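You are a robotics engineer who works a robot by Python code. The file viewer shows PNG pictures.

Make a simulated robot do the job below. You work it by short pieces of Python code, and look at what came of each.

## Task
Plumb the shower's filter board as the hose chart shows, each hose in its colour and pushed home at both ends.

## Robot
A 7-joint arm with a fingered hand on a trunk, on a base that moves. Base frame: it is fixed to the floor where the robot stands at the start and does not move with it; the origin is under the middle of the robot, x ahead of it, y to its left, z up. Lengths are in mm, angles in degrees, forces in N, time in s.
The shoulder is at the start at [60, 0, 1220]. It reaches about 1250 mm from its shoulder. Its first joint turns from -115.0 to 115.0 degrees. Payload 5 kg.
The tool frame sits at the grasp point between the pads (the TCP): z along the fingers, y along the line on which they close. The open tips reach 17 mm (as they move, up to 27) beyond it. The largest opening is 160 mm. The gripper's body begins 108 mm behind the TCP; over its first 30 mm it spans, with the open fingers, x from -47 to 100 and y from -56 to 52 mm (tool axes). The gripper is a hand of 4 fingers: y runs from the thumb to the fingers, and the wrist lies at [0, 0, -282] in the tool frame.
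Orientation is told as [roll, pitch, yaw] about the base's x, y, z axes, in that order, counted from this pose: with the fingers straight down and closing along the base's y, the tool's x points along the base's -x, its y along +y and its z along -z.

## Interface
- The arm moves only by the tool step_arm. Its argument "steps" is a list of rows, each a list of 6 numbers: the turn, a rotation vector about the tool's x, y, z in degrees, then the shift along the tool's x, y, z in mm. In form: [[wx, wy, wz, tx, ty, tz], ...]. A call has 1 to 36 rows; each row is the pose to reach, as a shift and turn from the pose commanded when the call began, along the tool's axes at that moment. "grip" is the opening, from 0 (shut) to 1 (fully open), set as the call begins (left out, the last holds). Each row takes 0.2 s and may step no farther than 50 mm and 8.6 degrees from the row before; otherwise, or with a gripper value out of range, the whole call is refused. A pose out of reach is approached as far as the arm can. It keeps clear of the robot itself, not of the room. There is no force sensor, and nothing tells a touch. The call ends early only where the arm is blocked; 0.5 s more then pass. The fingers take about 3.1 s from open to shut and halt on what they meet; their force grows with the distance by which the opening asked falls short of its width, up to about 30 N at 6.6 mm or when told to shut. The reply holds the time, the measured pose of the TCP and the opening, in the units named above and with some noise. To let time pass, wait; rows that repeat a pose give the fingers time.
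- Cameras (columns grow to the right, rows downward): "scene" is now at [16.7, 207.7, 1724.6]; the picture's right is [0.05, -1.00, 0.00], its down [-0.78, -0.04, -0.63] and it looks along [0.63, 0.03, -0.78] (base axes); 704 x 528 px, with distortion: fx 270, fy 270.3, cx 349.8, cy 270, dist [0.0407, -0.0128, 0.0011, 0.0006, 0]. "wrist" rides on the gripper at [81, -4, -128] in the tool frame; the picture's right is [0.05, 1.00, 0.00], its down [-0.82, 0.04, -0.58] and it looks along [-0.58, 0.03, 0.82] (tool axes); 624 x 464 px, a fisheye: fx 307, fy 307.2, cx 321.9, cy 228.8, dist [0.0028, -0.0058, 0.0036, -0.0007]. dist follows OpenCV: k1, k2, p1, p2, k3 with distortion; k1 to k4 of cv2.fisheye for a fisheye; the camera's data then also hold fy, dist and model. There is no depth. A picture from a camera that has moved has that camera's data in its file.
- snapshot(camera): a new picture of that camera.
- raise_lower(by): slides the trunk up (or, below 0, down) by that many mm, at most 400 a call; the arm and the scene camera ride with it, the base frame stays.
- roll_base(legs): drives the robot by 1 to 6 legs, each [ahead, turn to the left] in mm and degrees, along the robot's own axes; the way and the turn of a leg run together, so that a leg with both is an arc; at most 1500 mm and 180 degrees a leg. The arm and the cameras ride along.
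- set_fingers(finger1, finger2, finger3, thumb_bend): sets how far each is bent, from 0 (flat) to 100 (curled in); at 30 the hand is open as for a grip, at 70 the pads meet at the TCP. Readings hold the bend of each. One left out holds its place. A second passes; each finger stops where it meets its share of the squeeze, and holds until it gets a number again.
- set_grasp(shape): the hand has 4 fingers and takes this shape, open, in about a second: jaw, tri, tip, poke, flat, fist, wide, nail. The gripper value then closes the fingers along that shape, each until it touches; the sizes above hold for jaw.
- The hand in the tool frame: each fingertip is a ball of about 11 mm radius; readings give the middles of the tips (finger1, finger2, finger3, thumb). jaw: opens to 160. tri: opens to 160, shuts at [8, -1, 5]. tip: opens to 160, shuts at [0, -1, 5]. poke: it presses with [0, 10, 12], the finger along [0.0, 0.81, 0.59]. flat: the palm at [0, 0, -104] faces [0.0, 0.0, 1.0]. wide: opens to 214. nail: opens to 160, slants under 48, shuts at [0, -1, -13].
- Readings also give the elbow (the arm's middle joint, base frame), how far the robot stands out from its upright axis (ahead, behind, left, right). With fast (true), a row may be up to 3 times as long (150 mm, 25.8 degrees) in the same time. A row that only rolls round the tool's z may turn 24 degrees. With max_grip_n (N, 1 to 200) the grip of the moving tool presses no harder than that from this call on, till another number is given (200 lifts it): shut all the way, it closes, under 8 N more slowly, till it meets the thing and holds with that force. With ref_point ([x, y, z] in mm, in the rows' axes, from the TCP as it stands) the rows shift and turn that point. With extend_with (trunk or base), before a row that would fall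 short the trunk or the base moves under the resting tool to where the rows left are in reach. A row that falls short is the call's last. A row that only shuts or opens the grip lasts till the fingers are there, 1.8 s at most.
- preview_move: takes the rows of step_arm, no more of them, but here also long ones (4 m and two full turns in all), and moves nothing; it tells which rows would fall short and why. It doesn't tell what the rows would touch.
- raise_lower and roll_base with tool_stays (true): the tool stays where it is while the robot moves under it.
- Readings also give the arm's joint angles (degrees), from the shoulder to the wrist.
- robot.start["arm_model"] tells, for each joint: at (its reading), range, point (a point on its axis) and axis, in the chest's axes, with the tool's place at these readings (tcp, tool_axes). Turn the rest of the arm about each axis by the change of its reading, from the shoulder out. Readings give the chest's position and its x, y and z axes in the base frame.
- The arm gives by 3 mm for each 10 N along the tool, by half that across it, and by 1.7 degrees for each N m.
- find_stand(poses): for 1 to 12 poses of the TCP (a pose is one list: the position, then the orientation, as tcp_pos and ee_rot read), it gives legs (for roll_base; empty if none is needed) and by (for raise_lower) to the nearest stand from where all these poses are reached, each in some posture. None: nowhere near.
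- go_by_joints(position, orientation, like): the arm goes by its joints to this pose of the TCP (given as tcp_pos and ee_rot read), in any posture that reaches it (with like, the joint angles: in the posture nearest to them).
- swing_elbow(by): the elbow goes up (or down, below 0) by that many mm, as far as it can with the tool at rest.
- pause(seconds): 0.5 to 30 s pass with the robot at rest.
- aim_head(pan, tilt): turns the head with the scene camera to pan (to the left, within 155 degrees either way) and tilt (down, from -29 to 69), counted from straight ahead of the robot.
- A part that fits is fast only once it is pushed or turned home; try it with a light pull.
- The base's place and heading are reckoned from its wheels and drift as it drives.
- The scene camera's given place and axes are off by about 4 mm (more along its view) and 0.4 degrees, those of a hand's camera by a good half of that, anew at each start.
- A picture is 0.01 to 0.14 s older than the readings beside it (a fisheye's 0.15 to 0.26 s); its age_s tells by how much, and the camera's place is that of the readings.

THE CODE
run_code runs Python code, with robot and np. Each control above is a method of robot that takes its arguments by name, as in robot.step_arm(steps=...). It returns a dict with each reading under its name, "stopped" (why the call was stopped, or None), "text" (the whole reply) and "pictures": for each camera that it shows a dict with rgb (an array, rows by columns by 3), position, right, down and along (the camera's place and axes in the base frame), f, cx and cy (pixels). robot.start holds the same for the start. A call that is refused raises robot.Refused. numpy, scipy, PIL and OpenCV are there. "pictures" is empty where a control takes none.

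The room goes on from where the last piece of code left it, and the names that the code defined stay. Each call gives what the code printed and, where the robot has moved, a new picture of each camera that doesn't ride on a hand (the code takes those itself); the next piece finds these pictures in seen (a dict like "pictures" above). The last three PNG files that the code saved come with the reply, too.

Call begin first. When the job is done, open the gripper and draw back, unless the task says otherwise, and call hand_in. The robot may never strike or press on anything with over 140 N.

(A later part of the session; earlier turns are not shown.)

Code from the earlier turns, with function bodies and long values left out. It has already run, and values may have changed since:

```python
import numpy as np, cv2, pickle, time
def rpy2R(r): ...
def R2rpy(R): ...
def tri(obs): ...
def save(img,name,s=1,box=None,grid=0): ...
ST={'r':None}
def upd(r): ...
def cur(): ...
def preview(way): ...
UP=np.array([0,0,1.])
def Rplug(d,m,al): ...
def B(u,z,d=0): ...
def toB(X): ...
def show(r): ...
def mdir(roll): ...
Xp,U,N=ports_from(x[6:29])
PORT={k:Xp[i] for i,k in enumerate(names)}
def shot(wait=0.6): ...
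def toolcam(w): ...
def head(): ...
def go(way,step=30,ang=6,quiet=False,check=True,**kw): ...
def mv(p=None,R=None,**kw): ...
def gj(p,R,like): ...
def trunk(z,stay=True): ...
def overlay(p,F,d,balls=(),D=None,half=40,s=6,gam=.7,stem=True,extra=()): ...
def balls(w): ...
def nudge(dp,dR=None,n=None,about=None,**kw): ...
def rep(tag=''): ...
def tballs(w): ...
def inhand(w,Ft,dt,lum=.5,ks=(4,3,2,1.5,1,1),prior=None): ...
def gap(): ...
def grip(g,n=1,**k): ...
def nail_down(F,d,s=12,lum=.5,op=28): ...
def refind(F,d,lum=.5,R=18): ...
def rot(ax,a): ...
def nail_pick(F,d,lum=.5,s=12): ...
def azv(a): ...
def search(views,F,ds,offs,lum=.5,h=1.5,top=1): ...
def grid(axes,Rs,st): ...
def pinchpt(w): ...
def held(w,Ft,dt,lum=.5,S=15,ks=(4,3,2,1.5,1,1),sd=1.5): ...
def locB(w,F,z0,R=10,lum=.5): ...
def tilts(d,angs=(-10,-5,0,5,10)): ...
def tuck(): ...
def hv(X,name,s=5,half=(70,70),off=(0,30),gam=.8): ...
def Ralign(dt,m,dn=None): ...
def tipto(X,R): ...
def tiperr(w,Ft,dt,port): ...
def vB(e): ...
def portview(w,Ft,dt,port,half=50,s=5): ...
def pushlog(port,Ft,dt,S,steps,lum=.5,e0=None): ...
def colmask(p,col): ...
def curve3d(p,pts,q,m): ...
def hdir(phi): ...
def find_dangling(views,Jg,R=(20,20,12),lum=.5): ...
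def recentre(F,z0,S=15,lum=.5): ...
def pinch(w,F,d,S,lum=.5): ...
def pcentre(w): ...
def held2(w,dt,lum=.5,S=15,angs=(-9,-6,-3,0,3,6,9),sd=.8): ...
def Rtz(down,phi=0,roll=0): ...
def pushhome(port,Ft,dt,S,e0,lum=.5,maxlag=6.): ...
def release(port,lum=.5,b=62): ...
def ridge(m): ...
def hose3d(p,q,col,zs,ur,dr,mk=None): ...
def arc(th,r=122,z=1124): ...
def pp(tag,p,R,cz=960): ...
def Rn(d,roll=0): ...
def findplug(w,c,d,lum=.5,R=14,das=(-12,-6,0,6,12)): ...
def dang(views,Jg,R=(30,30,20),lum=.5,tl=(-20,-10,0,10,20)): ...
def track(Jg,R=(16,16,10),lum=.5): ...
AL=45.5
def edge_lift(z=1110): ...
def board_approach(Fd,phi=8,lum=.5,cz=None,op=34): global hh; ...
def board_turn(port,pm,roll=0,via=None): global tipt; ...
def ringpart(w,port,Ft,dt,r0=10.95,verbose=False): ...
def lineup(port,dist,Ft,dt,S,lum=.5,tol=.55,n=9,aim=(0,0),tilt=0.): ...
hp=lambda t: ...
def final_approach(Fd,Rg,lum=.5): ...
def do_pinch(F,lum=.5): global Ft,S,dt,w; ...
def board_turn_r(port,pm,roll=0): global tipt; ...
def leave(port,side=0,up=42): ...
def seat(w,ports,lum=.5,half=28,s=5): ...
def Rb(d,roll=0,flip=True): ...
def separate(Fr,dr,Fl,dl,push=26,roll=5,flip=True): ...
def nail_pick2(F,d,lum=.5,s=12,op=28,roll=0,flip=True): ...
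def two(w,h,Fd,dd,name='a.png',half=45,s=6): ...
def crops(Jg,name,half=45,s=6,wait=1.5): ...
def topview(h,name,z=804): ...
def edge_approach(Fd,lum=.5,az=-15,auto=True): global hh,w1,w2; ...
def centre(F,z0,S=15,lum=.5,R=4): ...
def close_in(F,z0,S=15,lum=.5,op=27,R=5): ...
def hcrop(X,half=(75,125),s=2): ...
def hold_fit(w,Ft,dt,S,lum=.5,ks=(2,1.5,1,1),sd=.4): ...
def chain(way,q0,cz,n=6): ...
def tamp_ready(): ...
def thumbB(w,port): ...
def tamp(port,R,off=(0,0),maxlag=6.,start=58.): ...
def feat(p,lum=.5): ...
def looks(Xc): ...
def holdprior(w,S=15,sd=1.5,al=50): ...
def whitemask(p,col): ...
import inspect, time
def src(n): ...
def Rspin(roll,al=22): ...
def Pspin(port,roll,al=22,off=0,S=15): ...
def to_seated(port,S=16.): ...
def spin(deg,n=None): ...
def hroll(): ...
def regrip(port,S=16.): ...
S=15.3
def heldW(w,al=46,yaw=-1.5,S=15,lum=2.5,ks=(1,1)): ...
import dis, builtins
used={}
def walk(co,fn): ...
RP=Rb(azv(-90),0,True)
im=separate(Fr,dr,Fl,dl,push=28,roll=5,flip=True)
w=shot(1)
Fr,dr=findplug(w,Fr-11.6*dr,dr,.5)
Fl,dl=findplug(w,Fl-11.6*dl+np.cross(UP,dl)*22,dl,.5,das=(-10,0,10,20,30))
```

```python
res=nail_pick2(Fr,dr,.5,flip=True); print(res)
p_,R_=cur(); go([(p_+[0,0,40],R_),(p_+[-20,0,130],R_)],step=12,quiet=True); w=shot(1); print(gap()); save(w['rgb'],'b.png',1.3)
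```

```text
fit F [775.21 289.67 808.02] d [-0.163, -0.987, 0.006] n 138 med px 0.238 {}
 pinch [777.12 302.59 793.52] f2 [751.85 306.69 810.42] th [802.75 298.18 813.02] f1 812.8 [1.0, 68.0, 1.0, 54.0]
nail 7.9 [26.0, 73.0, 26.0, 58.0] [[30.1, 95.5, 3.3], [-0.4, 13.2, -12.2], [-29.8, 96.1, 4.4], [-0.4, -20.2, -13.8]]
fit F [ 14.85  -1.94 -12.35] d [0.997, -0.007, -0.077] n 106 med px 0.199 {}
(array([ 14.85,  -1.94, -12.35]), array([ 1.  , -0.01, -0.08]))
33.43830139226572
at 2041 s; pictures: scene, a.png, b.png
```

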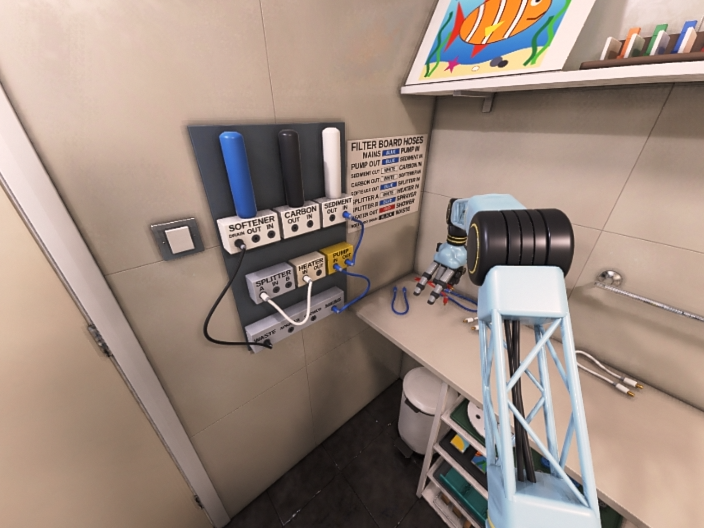

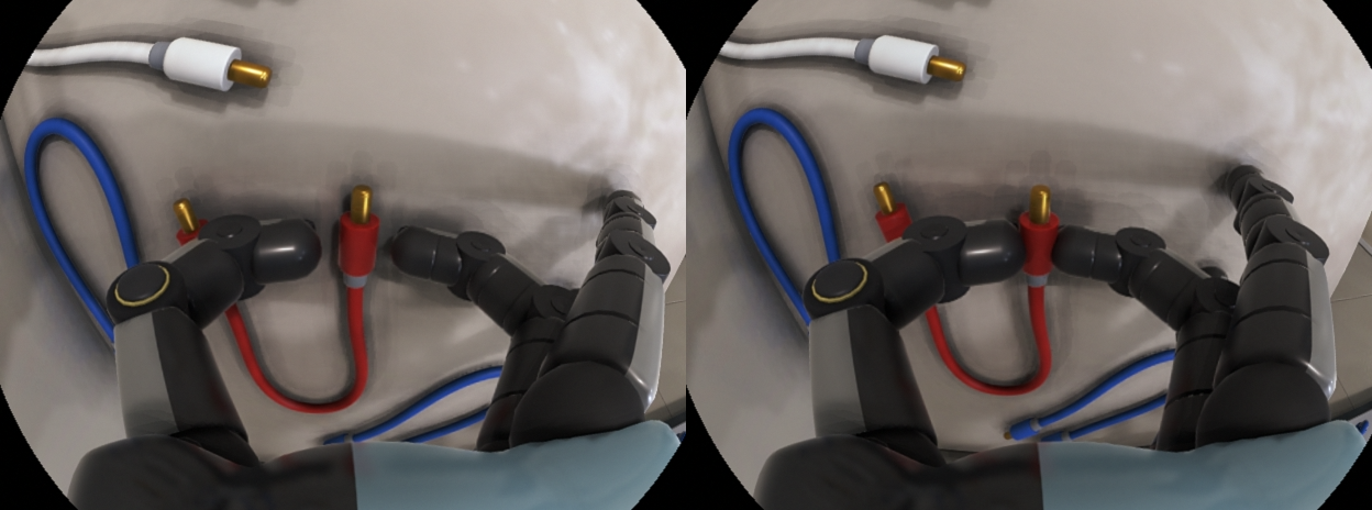

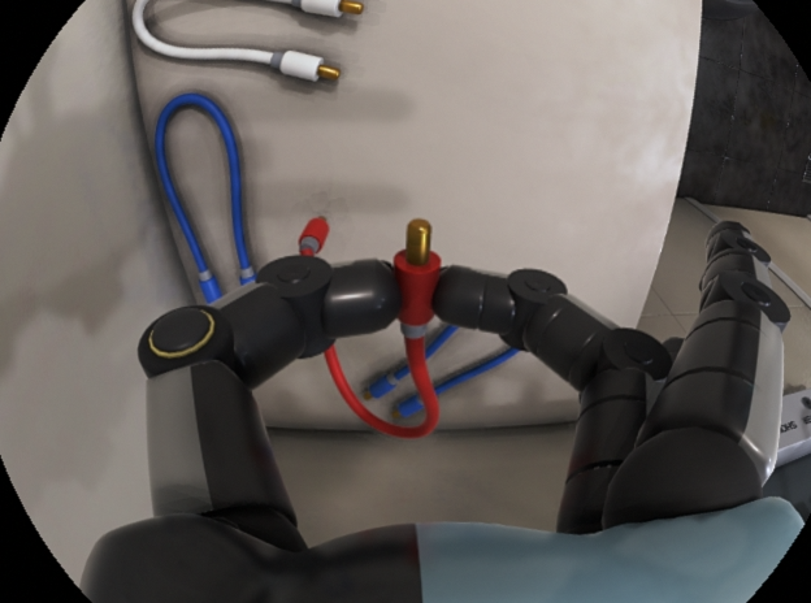

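```python
SWIVEL[0]=True
p_,R_=cur()
way=[(np.array([700,300,975.]),Rb(azv(-150),0,True)),(np.array([620,320,975.]),Rb(azv(-195),0,True)),(B(530,975,205),Rb(azv(128),0,True))]
go(way,step=15,ang=5); go([(B(530,905,205),Rb(azv(128),0,True))],step=12,quiet=True); print(gap())
w,h=crops(B(480,830,220),'a.png',half=70,s=4); save(w['rgb'],'b.png',1.3)
```

```text
t 2047.1 pos [562.6 354.  973.8] rot [  0.2  -0.1 -51.8] open 129.1 q [-26.2  27.8 -32.9  87.8  15.7  68.9  -2.3] elbow [ 207.4   84.  1381.7] chestz 957.4 stop None
33.43830139226572
at 2051 s; pictures: scene, a.png, b.png
```

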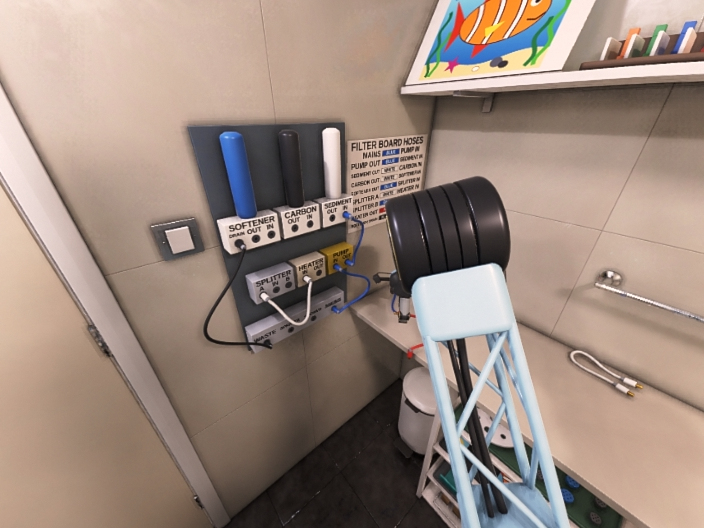

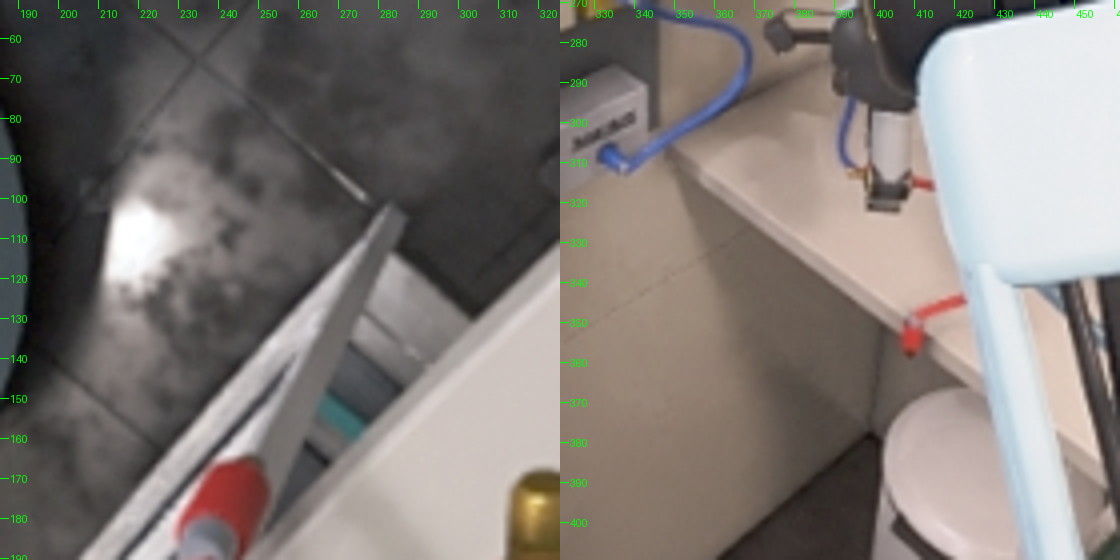

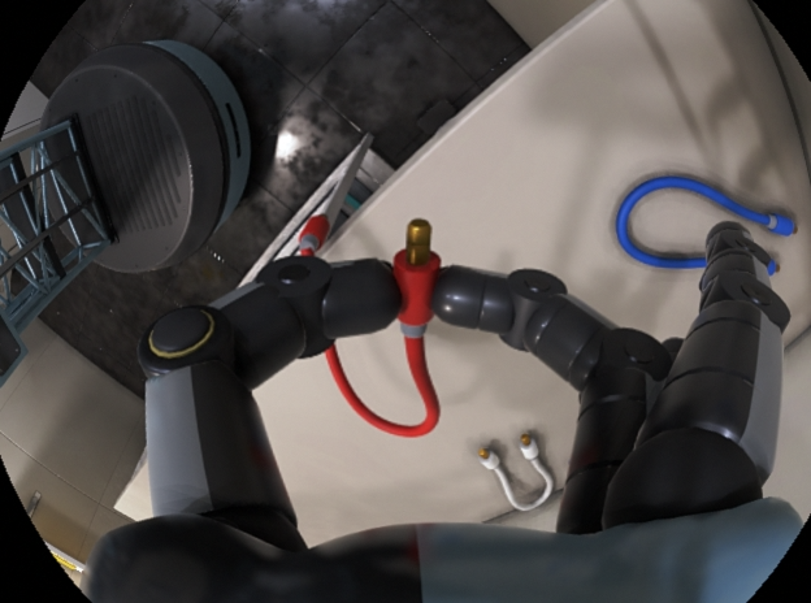

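```python
J=tri([(w,(237,188)),(h,(407.5,348))])[0]; print(toB(J))
Fd,dd=dang([w,h],J,R=(8,8,8),lum=.5,tl=(-10,0,10)); two(w,h,Fd,dd)
```

```text
[500.4  824.91 271.77]
fit F [527.56 282.07 791.8 ] d [0.007, 0.001, -1.0] n 194 med px 0.257 {}
score 8.31 F [503.42 791.8  277.11] joint [503.2  823.8  277.17] d [ 0.01 -0.   -1.  ]
at 2051 s; pictures: a.png
```

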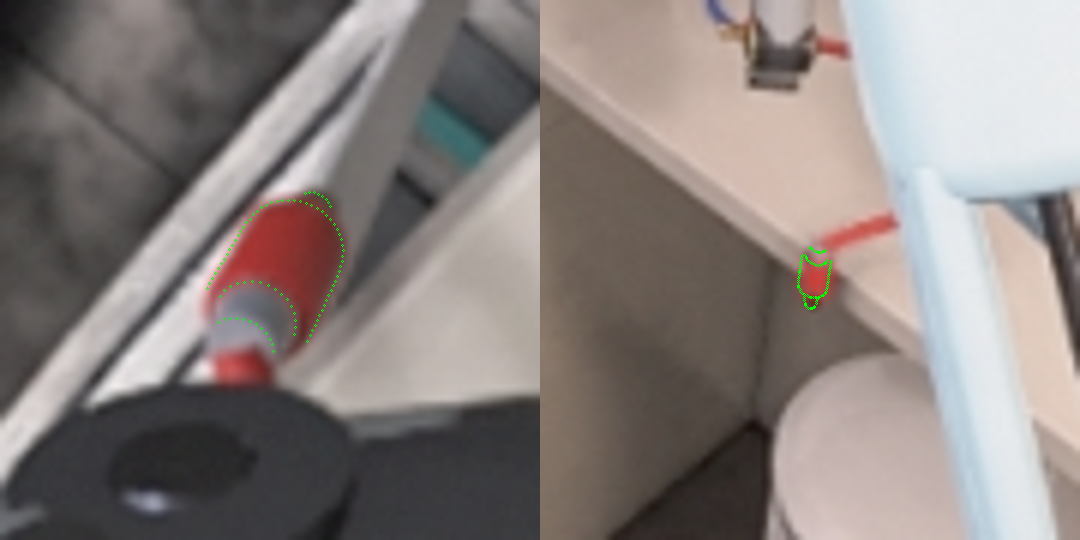

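```python
RL=Rb(azv(128),0,True)
go([(B(525,885,205),RL),(B(527,855,205),RL)],step=8,quiet=True)
w,h,Fd,dd=track(B(494,802,272),R=(14,14,8)); two(w,h,Fd,dd); save(w['rgb'],'b.png',1.2)
```

```text
fit F [520.69 285.4  765.47] d [0.031, -0.169, -0.985] n 188 med px 0.211 {}
score 8.43 F [496.3  765.47 274.33] joint [494.87 796.99 269.02] d [ 0.04  0.17 -0.99]
at 2054 s; pictures: scene, a.png, b.png
```

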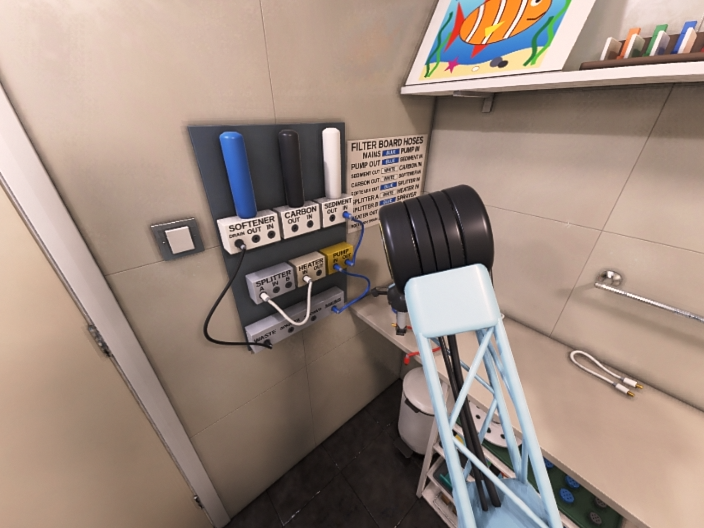

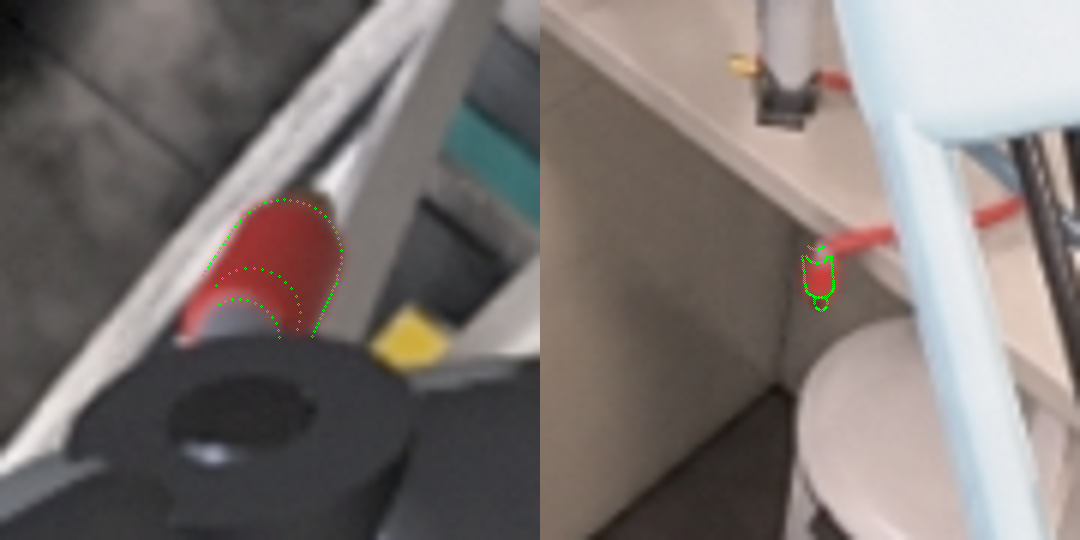

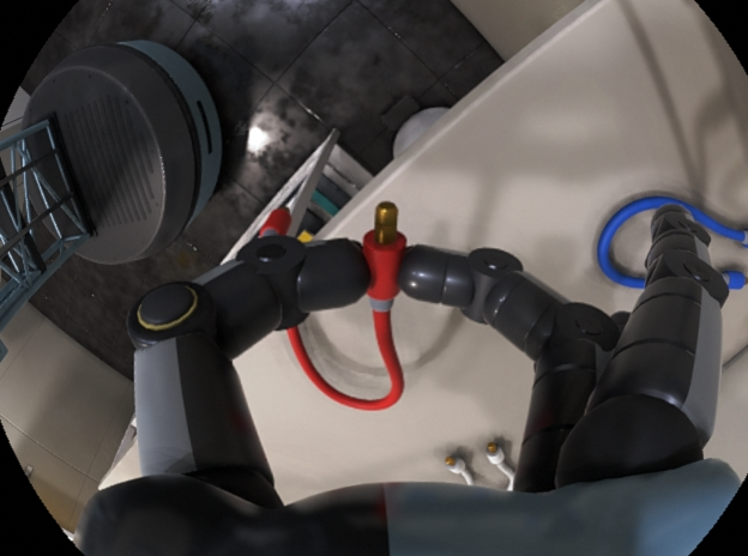

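```python
RL=Rb(azv(128),3,True); print('f1 z',(B(532,802.5,205)+RL@np.array(ST['r']['fingertips'][0]))[2])
go([(B(532,820,205),RL)],step=8,quiet=True)
w,h,Fd,dd=track(B(494,802,266),R=(12,12,8)); two(w,h,Fd,dd); save(w['rgb'],'b.png',1.2)
```

```text
f1 z 821.6465103240005
fit F [519.81 287.17 771.91] d [0.173, 0.122, -0.977] n 194 med px 0.18 {}
score 6.7 F [495.28 771.91 272.64] joint [490.06 803.18 276.98] d [ 0.16 -0.14 -0.98]
at 2057 s; pictures: scene, a.png, b.png
```

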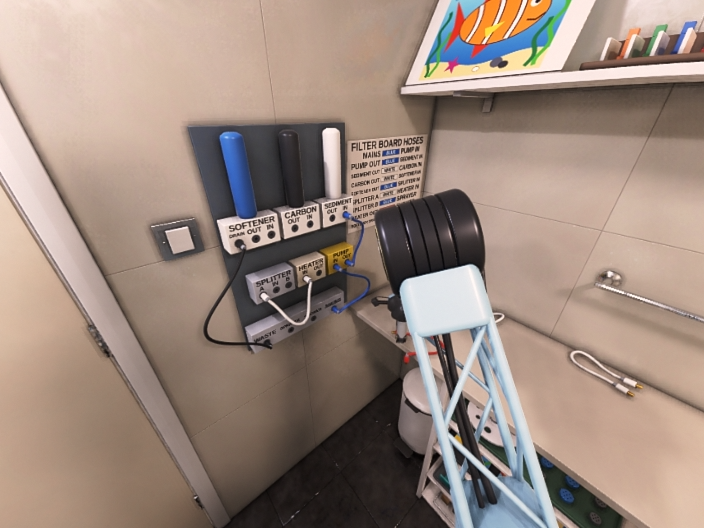

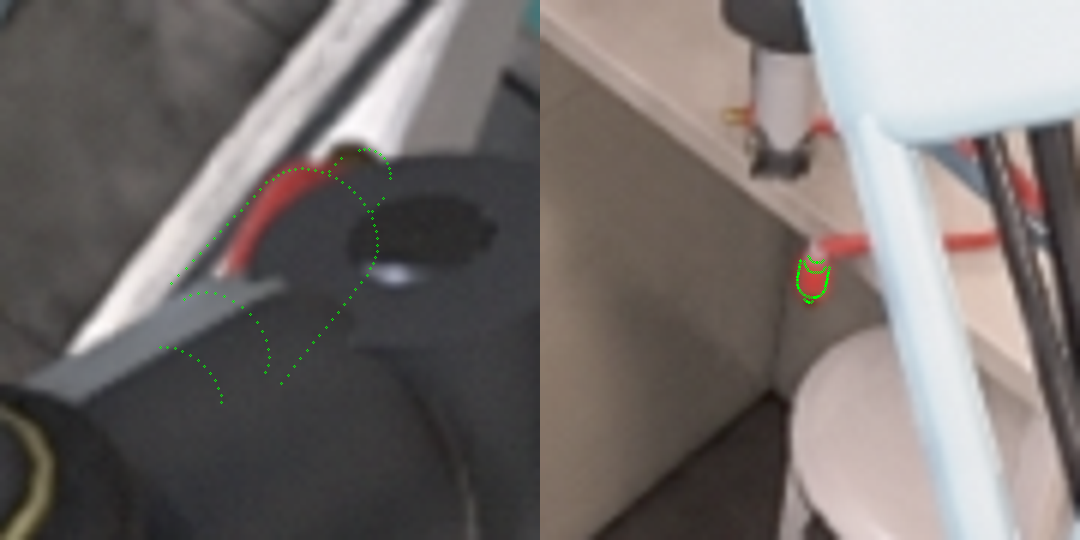

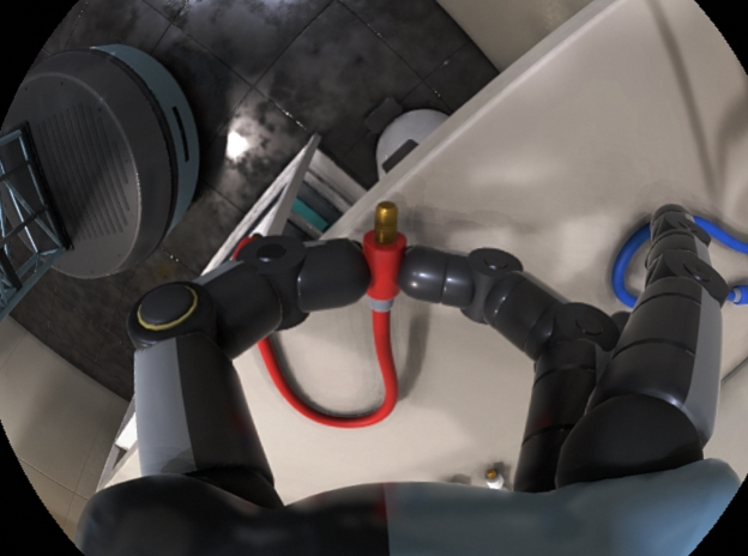

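```python
go([(B(537,810,205),RL),(B(538,802.5,205),RL)],step=5,quiet=True)
grip(22/160,3,max_grip_n=200); upd(robot.pause(seconds=1.)); nudge(UP*25,n=4); go([(B(520,890,225),RL)],step=15,quiet=True)
w,h,Fd,dd=track(B(493,802,272),R=(14,14,6)); two(w,h,Fd,dd); save(w['rgb'],'b.png',1.2)
```

```text
fit F [522.11 289.66 770.15] d [0.001, 0.005, -1.0] n 192 med px 0.197 {}
score 9.16 F [497.38 770.15 269.97] joint [497.37 802.15 270.14] d [ 0.   -0.01 -1.  ]
at 2065 s; pictures: scene, a.png, b.png
```

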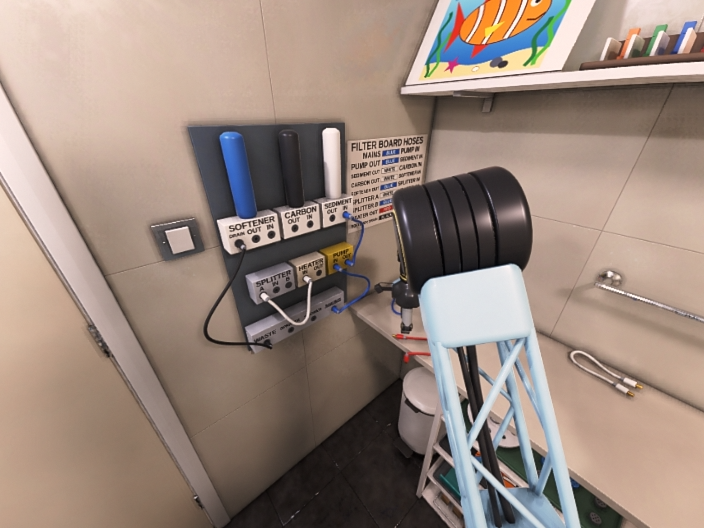

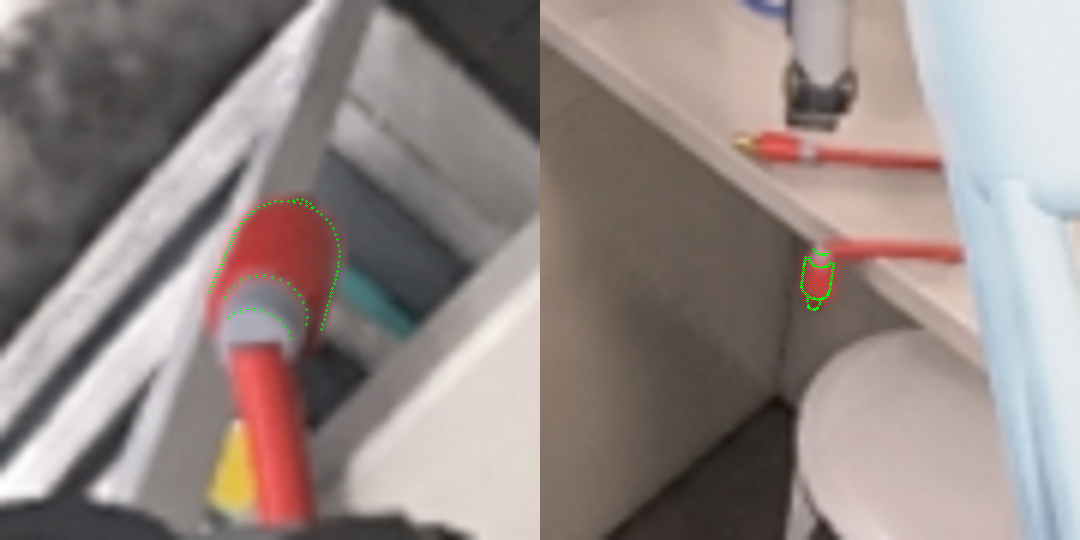

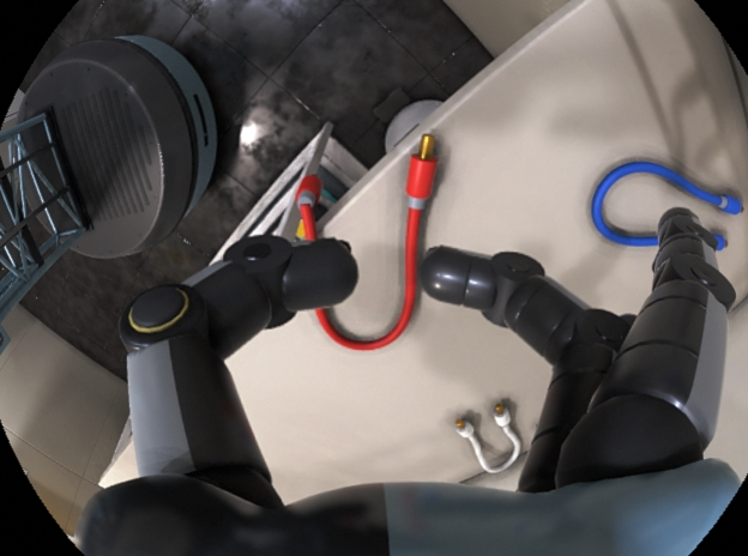

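```python
F=edge_approach(Fd,.5,az=-3); print(toB(F))
```

```text
t 2073.6 pos [495.8 291.6 960.4] rot [ 0.   0.1 59.9] open 36.5 q [  2.3  15.7   7.2 103.2  -2.3  61.3 -99. ] elbow [ 227.8  -38.  1425.5] chestz 956.6 stop None
t 2076.8 pos [511.7 290.1 900.2] rot [  0.3  45.4 177.3] open 36.7 q [  -3.    17.    19.6  124.2  -73.6   50.  -145.1] elbow [ 212.4  -14.  1422.1] chestz 957.7 stop None
t 2079.8 pos [482.2 290.8 790.8] rot [ -0.5  45.8 176.7] open 36.7 q [  -7.    27.6   19.   128.6  -86.7   51.2 -124.4] elbow [ 253.2   56.7 1382.4] chestz 958.1 stop None
fit F [522.41 289.91 770.58] d [-0.001, 0.004, -1.0] n 178 med px 0.26 {}
score 8.98 F [497.66 770.58 269.71]
[497.66 770.58 269.71]
at 2081 s; pictures: scene, a.png, b.png
```

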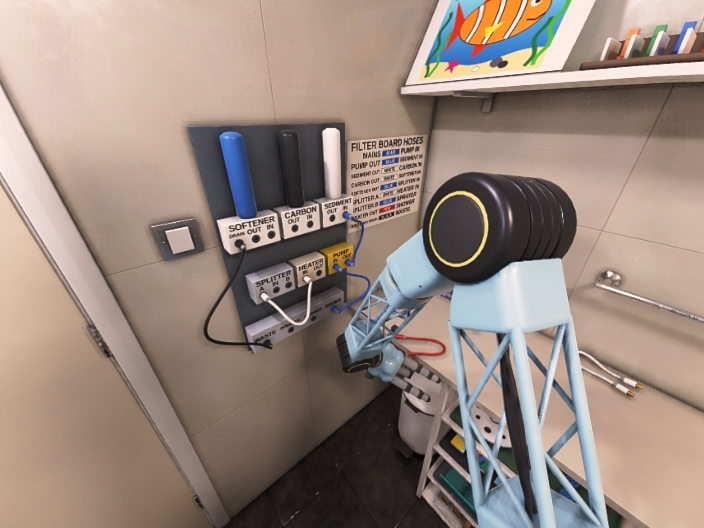

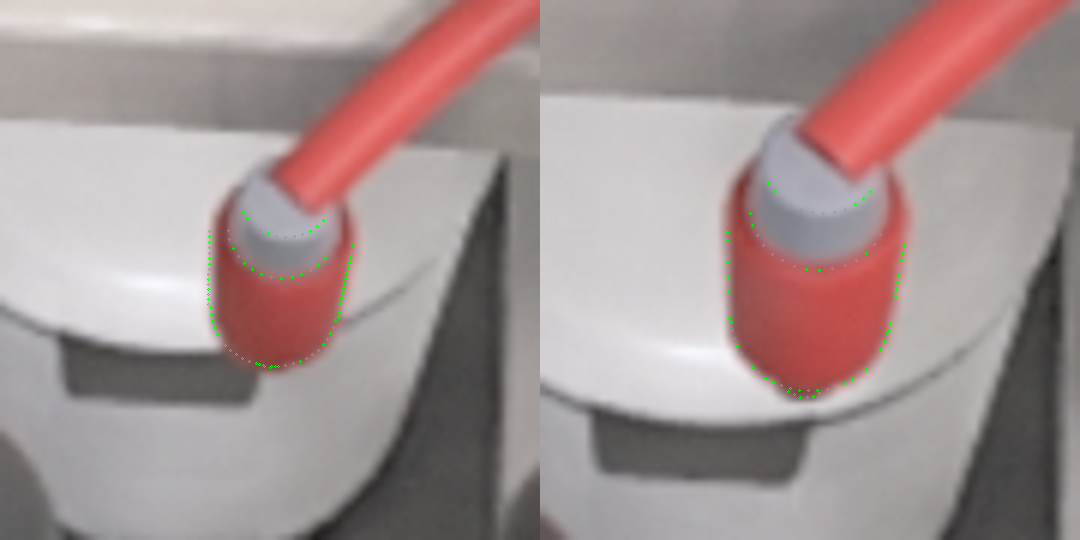

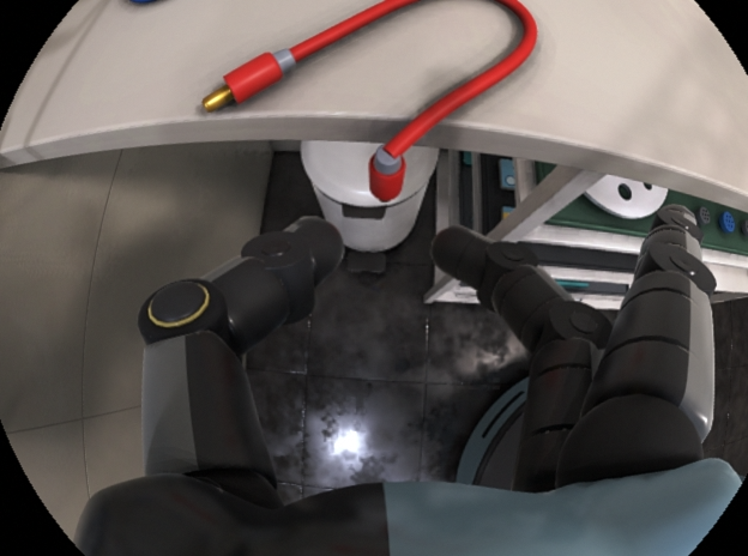

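```python
do_pinch(F,.5)
```

```text
fit F [522.92 289.58 769.97] d [-0.007, 0.008, -1.0] n 84 med px 0.14 {}
fit F [521.49 290.21 770.  ] d [-0.007, 0.007, -1.0] n 84 med px 0.158 {}
  err [0.47 0.22 0.72]
S 14.28171896286915
tip 9.9 [24.0, 68.0, 26.0, 67.0] [[29.7, 98.1, 3.3], [0.1, 13.5, 6.5], [-30.6, 94.5, 4.8], [0.1, -18.0, 3.1]]
   scores [np.float32(5.5), np.float32(5.65), np.float32(5.65), np.float32(5.5)]
fit F [-9.74 -1.32 13.86] d [-0.804, -0.096, 0.587] n 52 med px 0.156 {}
   alpha 53.9 yaw -5.5 s -13.2 off [0.75 0.89 1.18] gap 31.7 tip [-21.    -2.67  22.08]
at 2092 s; pictures: scene, a.png, b.png
```

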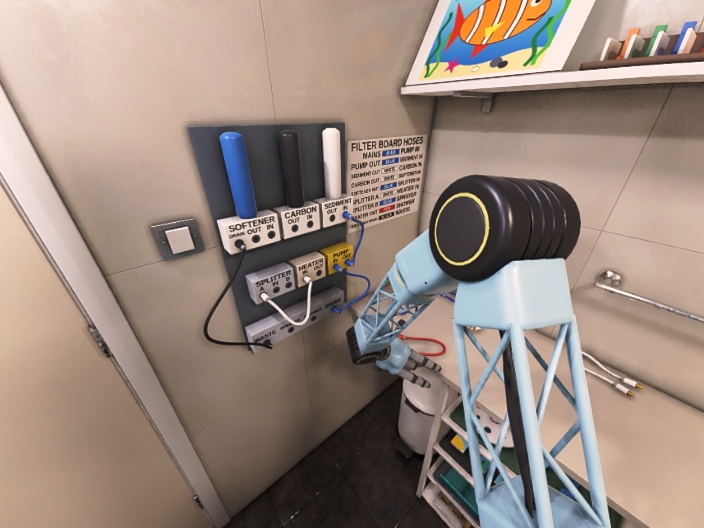

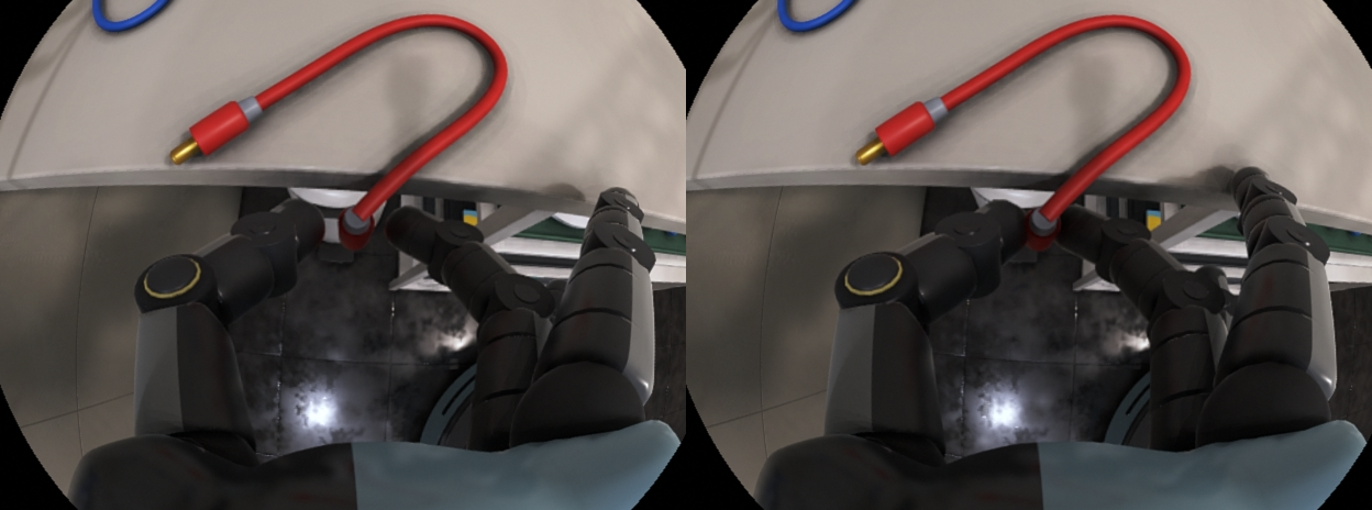

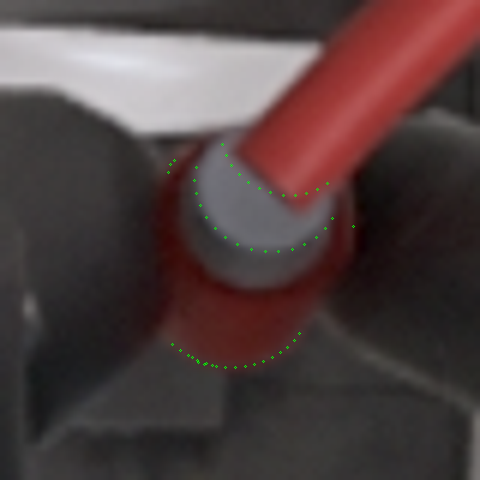

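```python
Ft,dt=heldW(w,47,S=S,lum=.5,ks=(1.5,1,1)); im=overlay(toolcam(w),Ft,dt,tballs(w),half=40,s=6)
nudge(-U*8); edge_lift(1060)
w=shot(1.5); Ft,dt=held(w,Ft,dt,.5,S,ks=(1.5,1,1),sd=.8)
save(np.hstack([im,overlay(toolcam(w),Ft,dt,tballs(w),half=40,s=6)]),'b.png'); save(w['rgb'],'a.png',1.2); print(toB(cur()[0]))
```

```text
fit F [-10.1   -1.02  14.78] d [-0.719, -0.042, 0.694] n 45 med px 0.086 {}
   alpha 46.0 yaw -2.4 s -14.2 off [-0.02  0.52  0.01] gap 31.7 tip [-20.17  -1.61  24.5 ]
fingers 133.1 [0.0, 68.0, 100.0, 67.0] [[30.5, 126.0, -16.3], [0.1, 13.5, 6.5], [-30.8, -24.9, -52.2], [0.1, -18.0, 3.1]]
t 2110.5 pos [ 550.2  310.3 1060. ] rot [  0.2 -45.6  -3. ] open 133.1 q [ -7.8   8.7  10.7 110.6 -56.1  54.3   8.1] elbow [ 161.9  -64.  1445.4] chestz 955.9 stop None
fingers 133.1 [0.0, 68.0, 100.0, 67.0] [[30.5, 126.0, -16.3], [0.1, 13.5, 6.5], [-30.8, -24.9, -52.2], [0.1, -18.0, 3.1]]
fit F [-10.01  -1.12  14.8 ] d [-0.721, -0.052, 0.691] n 47 med px 0.121 {}
   alpha 46.2 yaw -3.0 s -14.1 off [0.06 0.54 0.1 ] gap 31.7 tip [-20.09  -1.84  24.49]
[ 523.74 1059.8   247.26]
at 2112 s; pictures: scene, b.png, a.png
```

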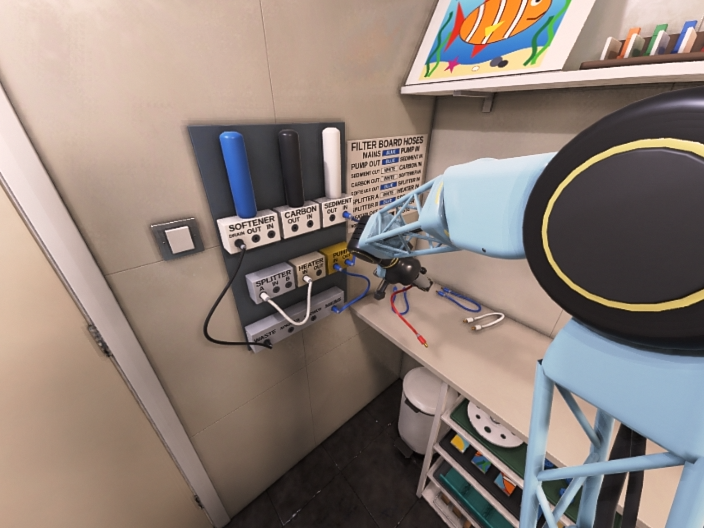

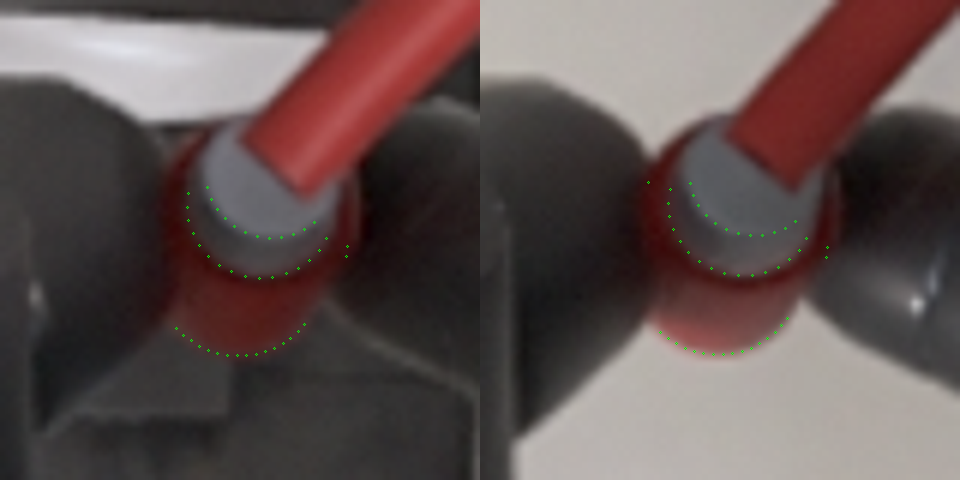

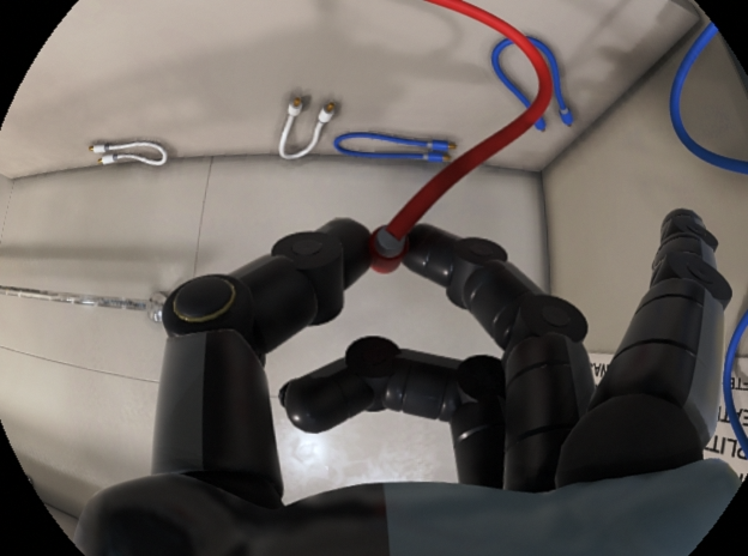

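```python
upd(robot.pause(seconds=2)); hv(B(524,950,247),'a.png',s=7,half=(60,60),off=(0,0))
```

```text
at 2114 s; pictures: scene, a.png
```

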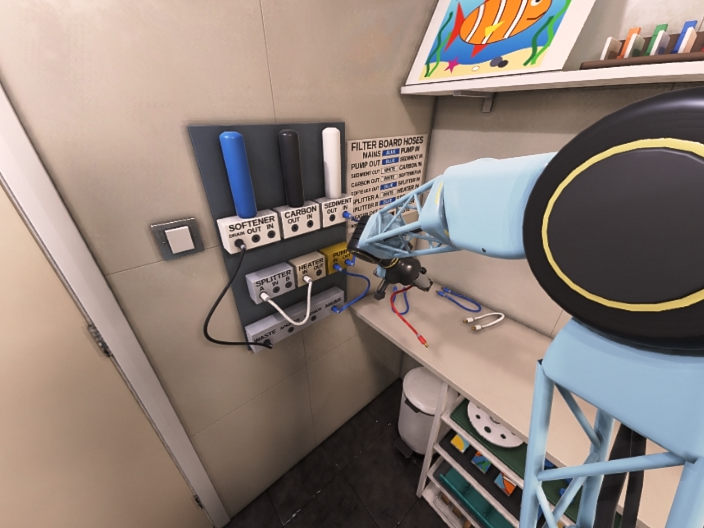

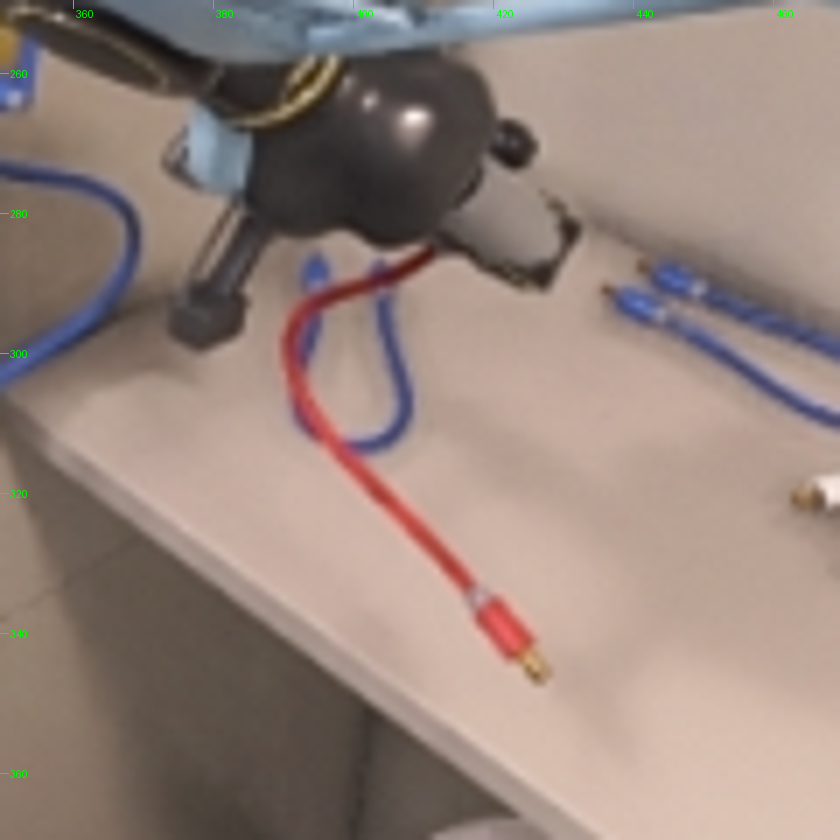

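```python
Ri=Ralign(dt,mdir(0)); tipt=Ft+14*dt; q=ST['r']['joint angles']
way=[(B(480,1070,210),Rtz(45,-40)),(B(340,1110,150),Ri)]
chain([cur()]+way,q,956)
pe=tipto(PORT['SHOWER']-N*45,Ri)
for cz in (740,680):
    print(cz); chain([(B(340,1110-956+cz,150),Ri),(pe,Ri),(pe+N*59,Ri)],[-15,0,0,105,20,45,-120],cz)
    Rg=Rplug(-UP,-hdir(10),AL); chain([(B(340,860,130),Rtz(45,0,90)),(B(340,760,100),Rg),(B(340,720,32),Rg)],[-15,0,0,105,20,45,-60],cz)
```

```text
[ -8.   9.  11. 111. -56.  54.   8.] 0.0
   [ -3.  -1.   6. 120. -23.  17. -61.] 3.2 maxstep 20
   [ -14.   -2.   -3.  115.   38.   33. -149.] 0.5 maxstep 18
740
   [ -14.   -2.   -3.  115.   37.   33. -148.] 2.4
   [ -18.    4.   -0.  110.   34.   29. -141.] 0.2 maxstep 2
   [ -21.   10.   -1.  102.   30.   29. -136.] 0.2 maxstep 3
   [-13.   1.  -1. 117.  45.  28. -62.] 1.7
   [-13.  12.  -3. 118.  69.  30.  -6.] 0.1 maxstep 6
   [-15.  20.  -1. 112.  72.  27.  -8.] 0.1 maxstep 2
680
   [ -14.   -2.   -3.  115.   37.   33. -148.] 2.4
   [ -18.    3.   -0.  104.   28.   35. -134.] 0.3 maxstep 4
   [ -20.    9.    0.   96.   24.   35. -129.] 0.2 maxstep 3
   [-14.  -1.  -2. 111.  37.  34. -53.] 0.6
   [-13.   8.  -4. 114.  58.  34.   7.] 0.1 maxstep 6
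   [-15.  16.  -2. 109.  61.  30.   5.] 0.0 maxstep 2
at 2114 s; pictures: none, as the robot has not moved
```

```python
go([(B(480,1070,210),Rtz(55,-40)),(B(350,1130,150),Rtz(50,0)),(B(330,1150,140),Ri)],step=12,ang=4)
trunk(700,stay=False); print(toB(cur()[0]),gap())
w=shot(1.5); save(w['rgb'],'a.png',1.2)
```

```text
t 2120.6 pos [ 364.5  432.6 1148.9] rot [ -4.2 -43.6  91.6] open 133.1 q [  -0.3   -2.7   12.1  111.1   34.2   36.2 -143.7] elbow [ 110.2 -141.7 1455.3] chestz 956.0 stop None
t 2124.3 pos [364.7 432.5 892.3] rot [ -4.2 -43.6  91.6] open 133.1 q [   3.3   -2.7   15.5  111.2   34.6   36.3 -144.1] elbow [ 105.  -139.2 1200.9] chestz 702.3 stop None
[329.09 892.3  140.13] 31.682960720235727
at 2126 s; pictures: scene, a.png
```

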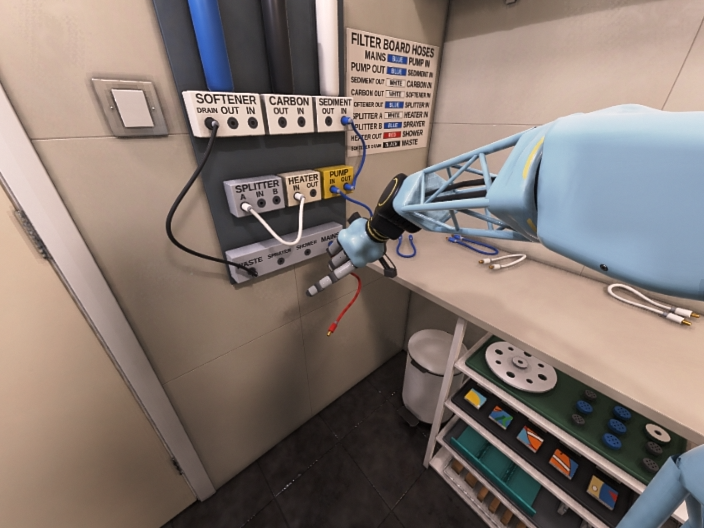

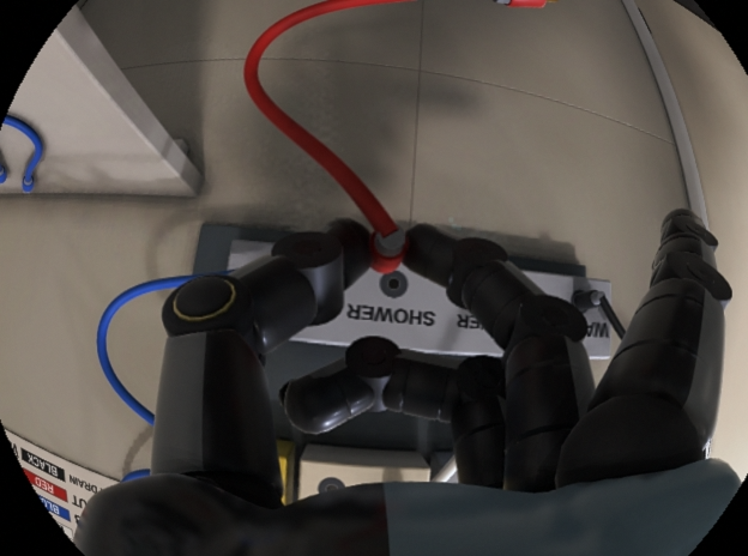

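```python
Ri=Ralign(dt,mdir(0)); tipt=Ft+14*dt; pe=tipto(PORT['SHOWER']-N*40,Ri); print(toB(pe))
zz=toB(pe)[1]
way=[(B(u_,zz,d_),Ri) for u_,d_ in ((260,140),(205,135),(180,110),(185,85),(215,74),(270,72))]+[(pe,Ri)]
print(preview(way)[:60])
go(way,step=14,quiet=True); w=shot(1.5); save(w['rgb'],'a.png',1.2)
```

```text
[311.07 883.39  71.5 ]
every row is in reach
fingertips at the last pose, as now be
at 2137 s; pictures: scene, a.png
```

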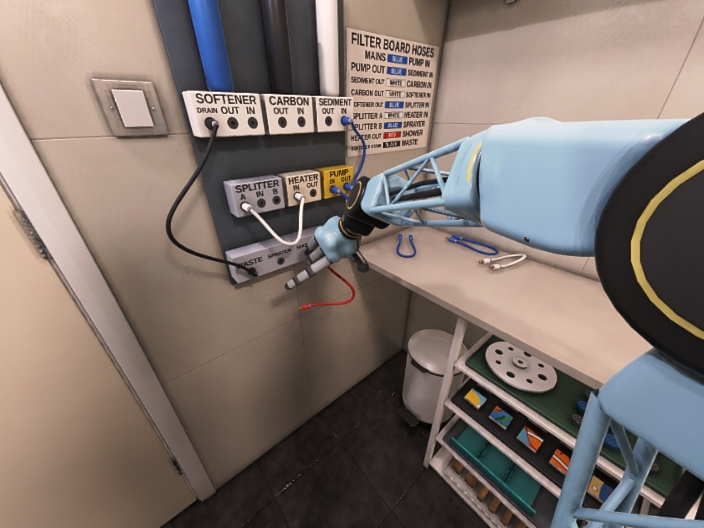

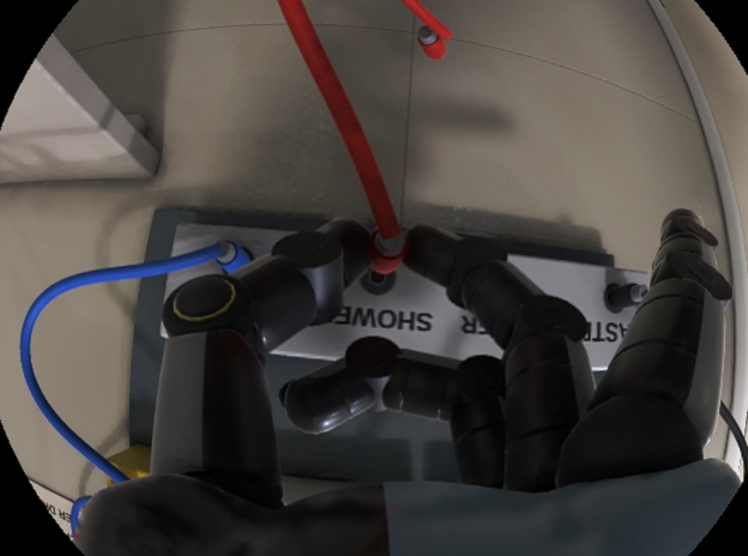

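```python
w=shot(2); h=head()
save(w['rgb'],'a.png',7,(300,0,420,80),10); save(h['rgb'],'b.png',7,(280,255,380,330),10)
```

```text
at 2143 s; pictures: scene, a.png, b.png
```

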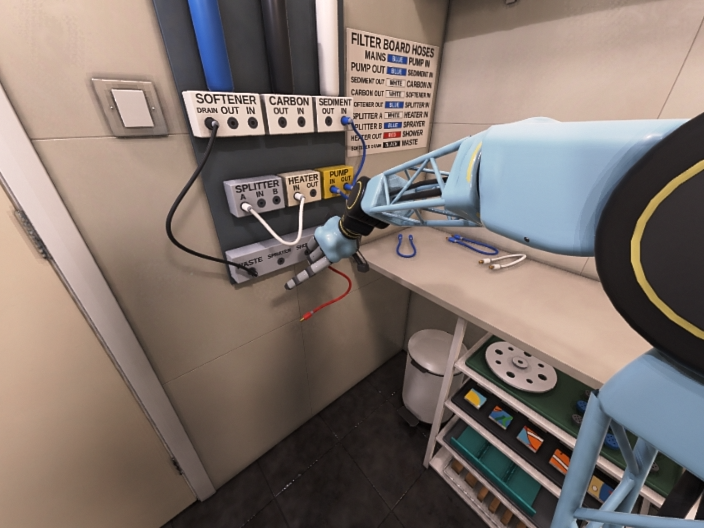

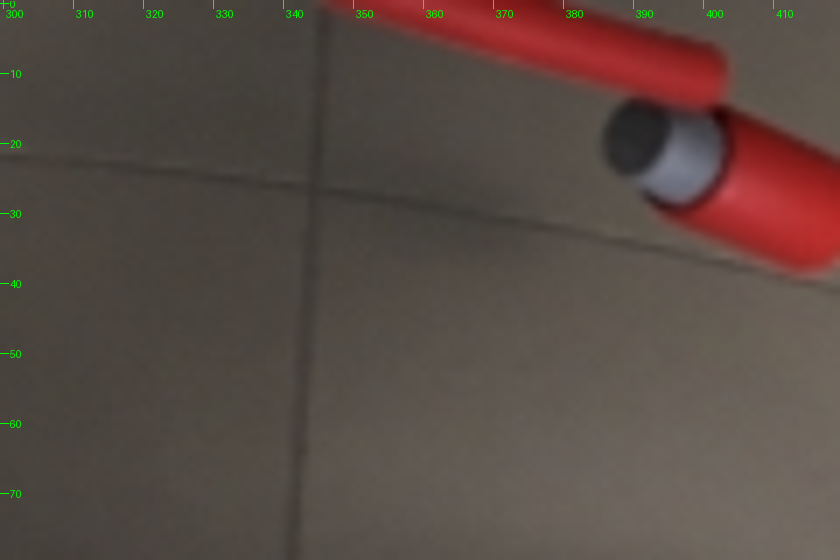

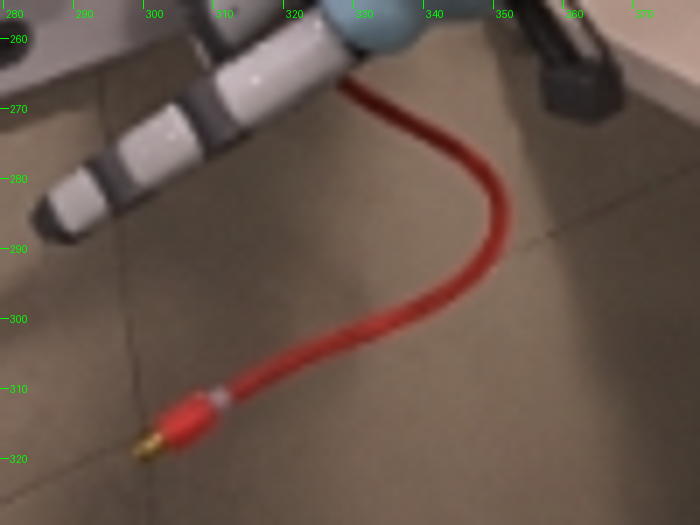

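```python
hs=[]
for i in range(12):
    upd(robot.pause(seconds=.6)); hs.append(hcrop(B(312,770,70),(55,50),3))
save(np.vstack([np.hstack(hs[i:i+4]) for i in (0,4,8)]),'b.png')
```

```text
at 2156 s; pictures: scene, b.png
```

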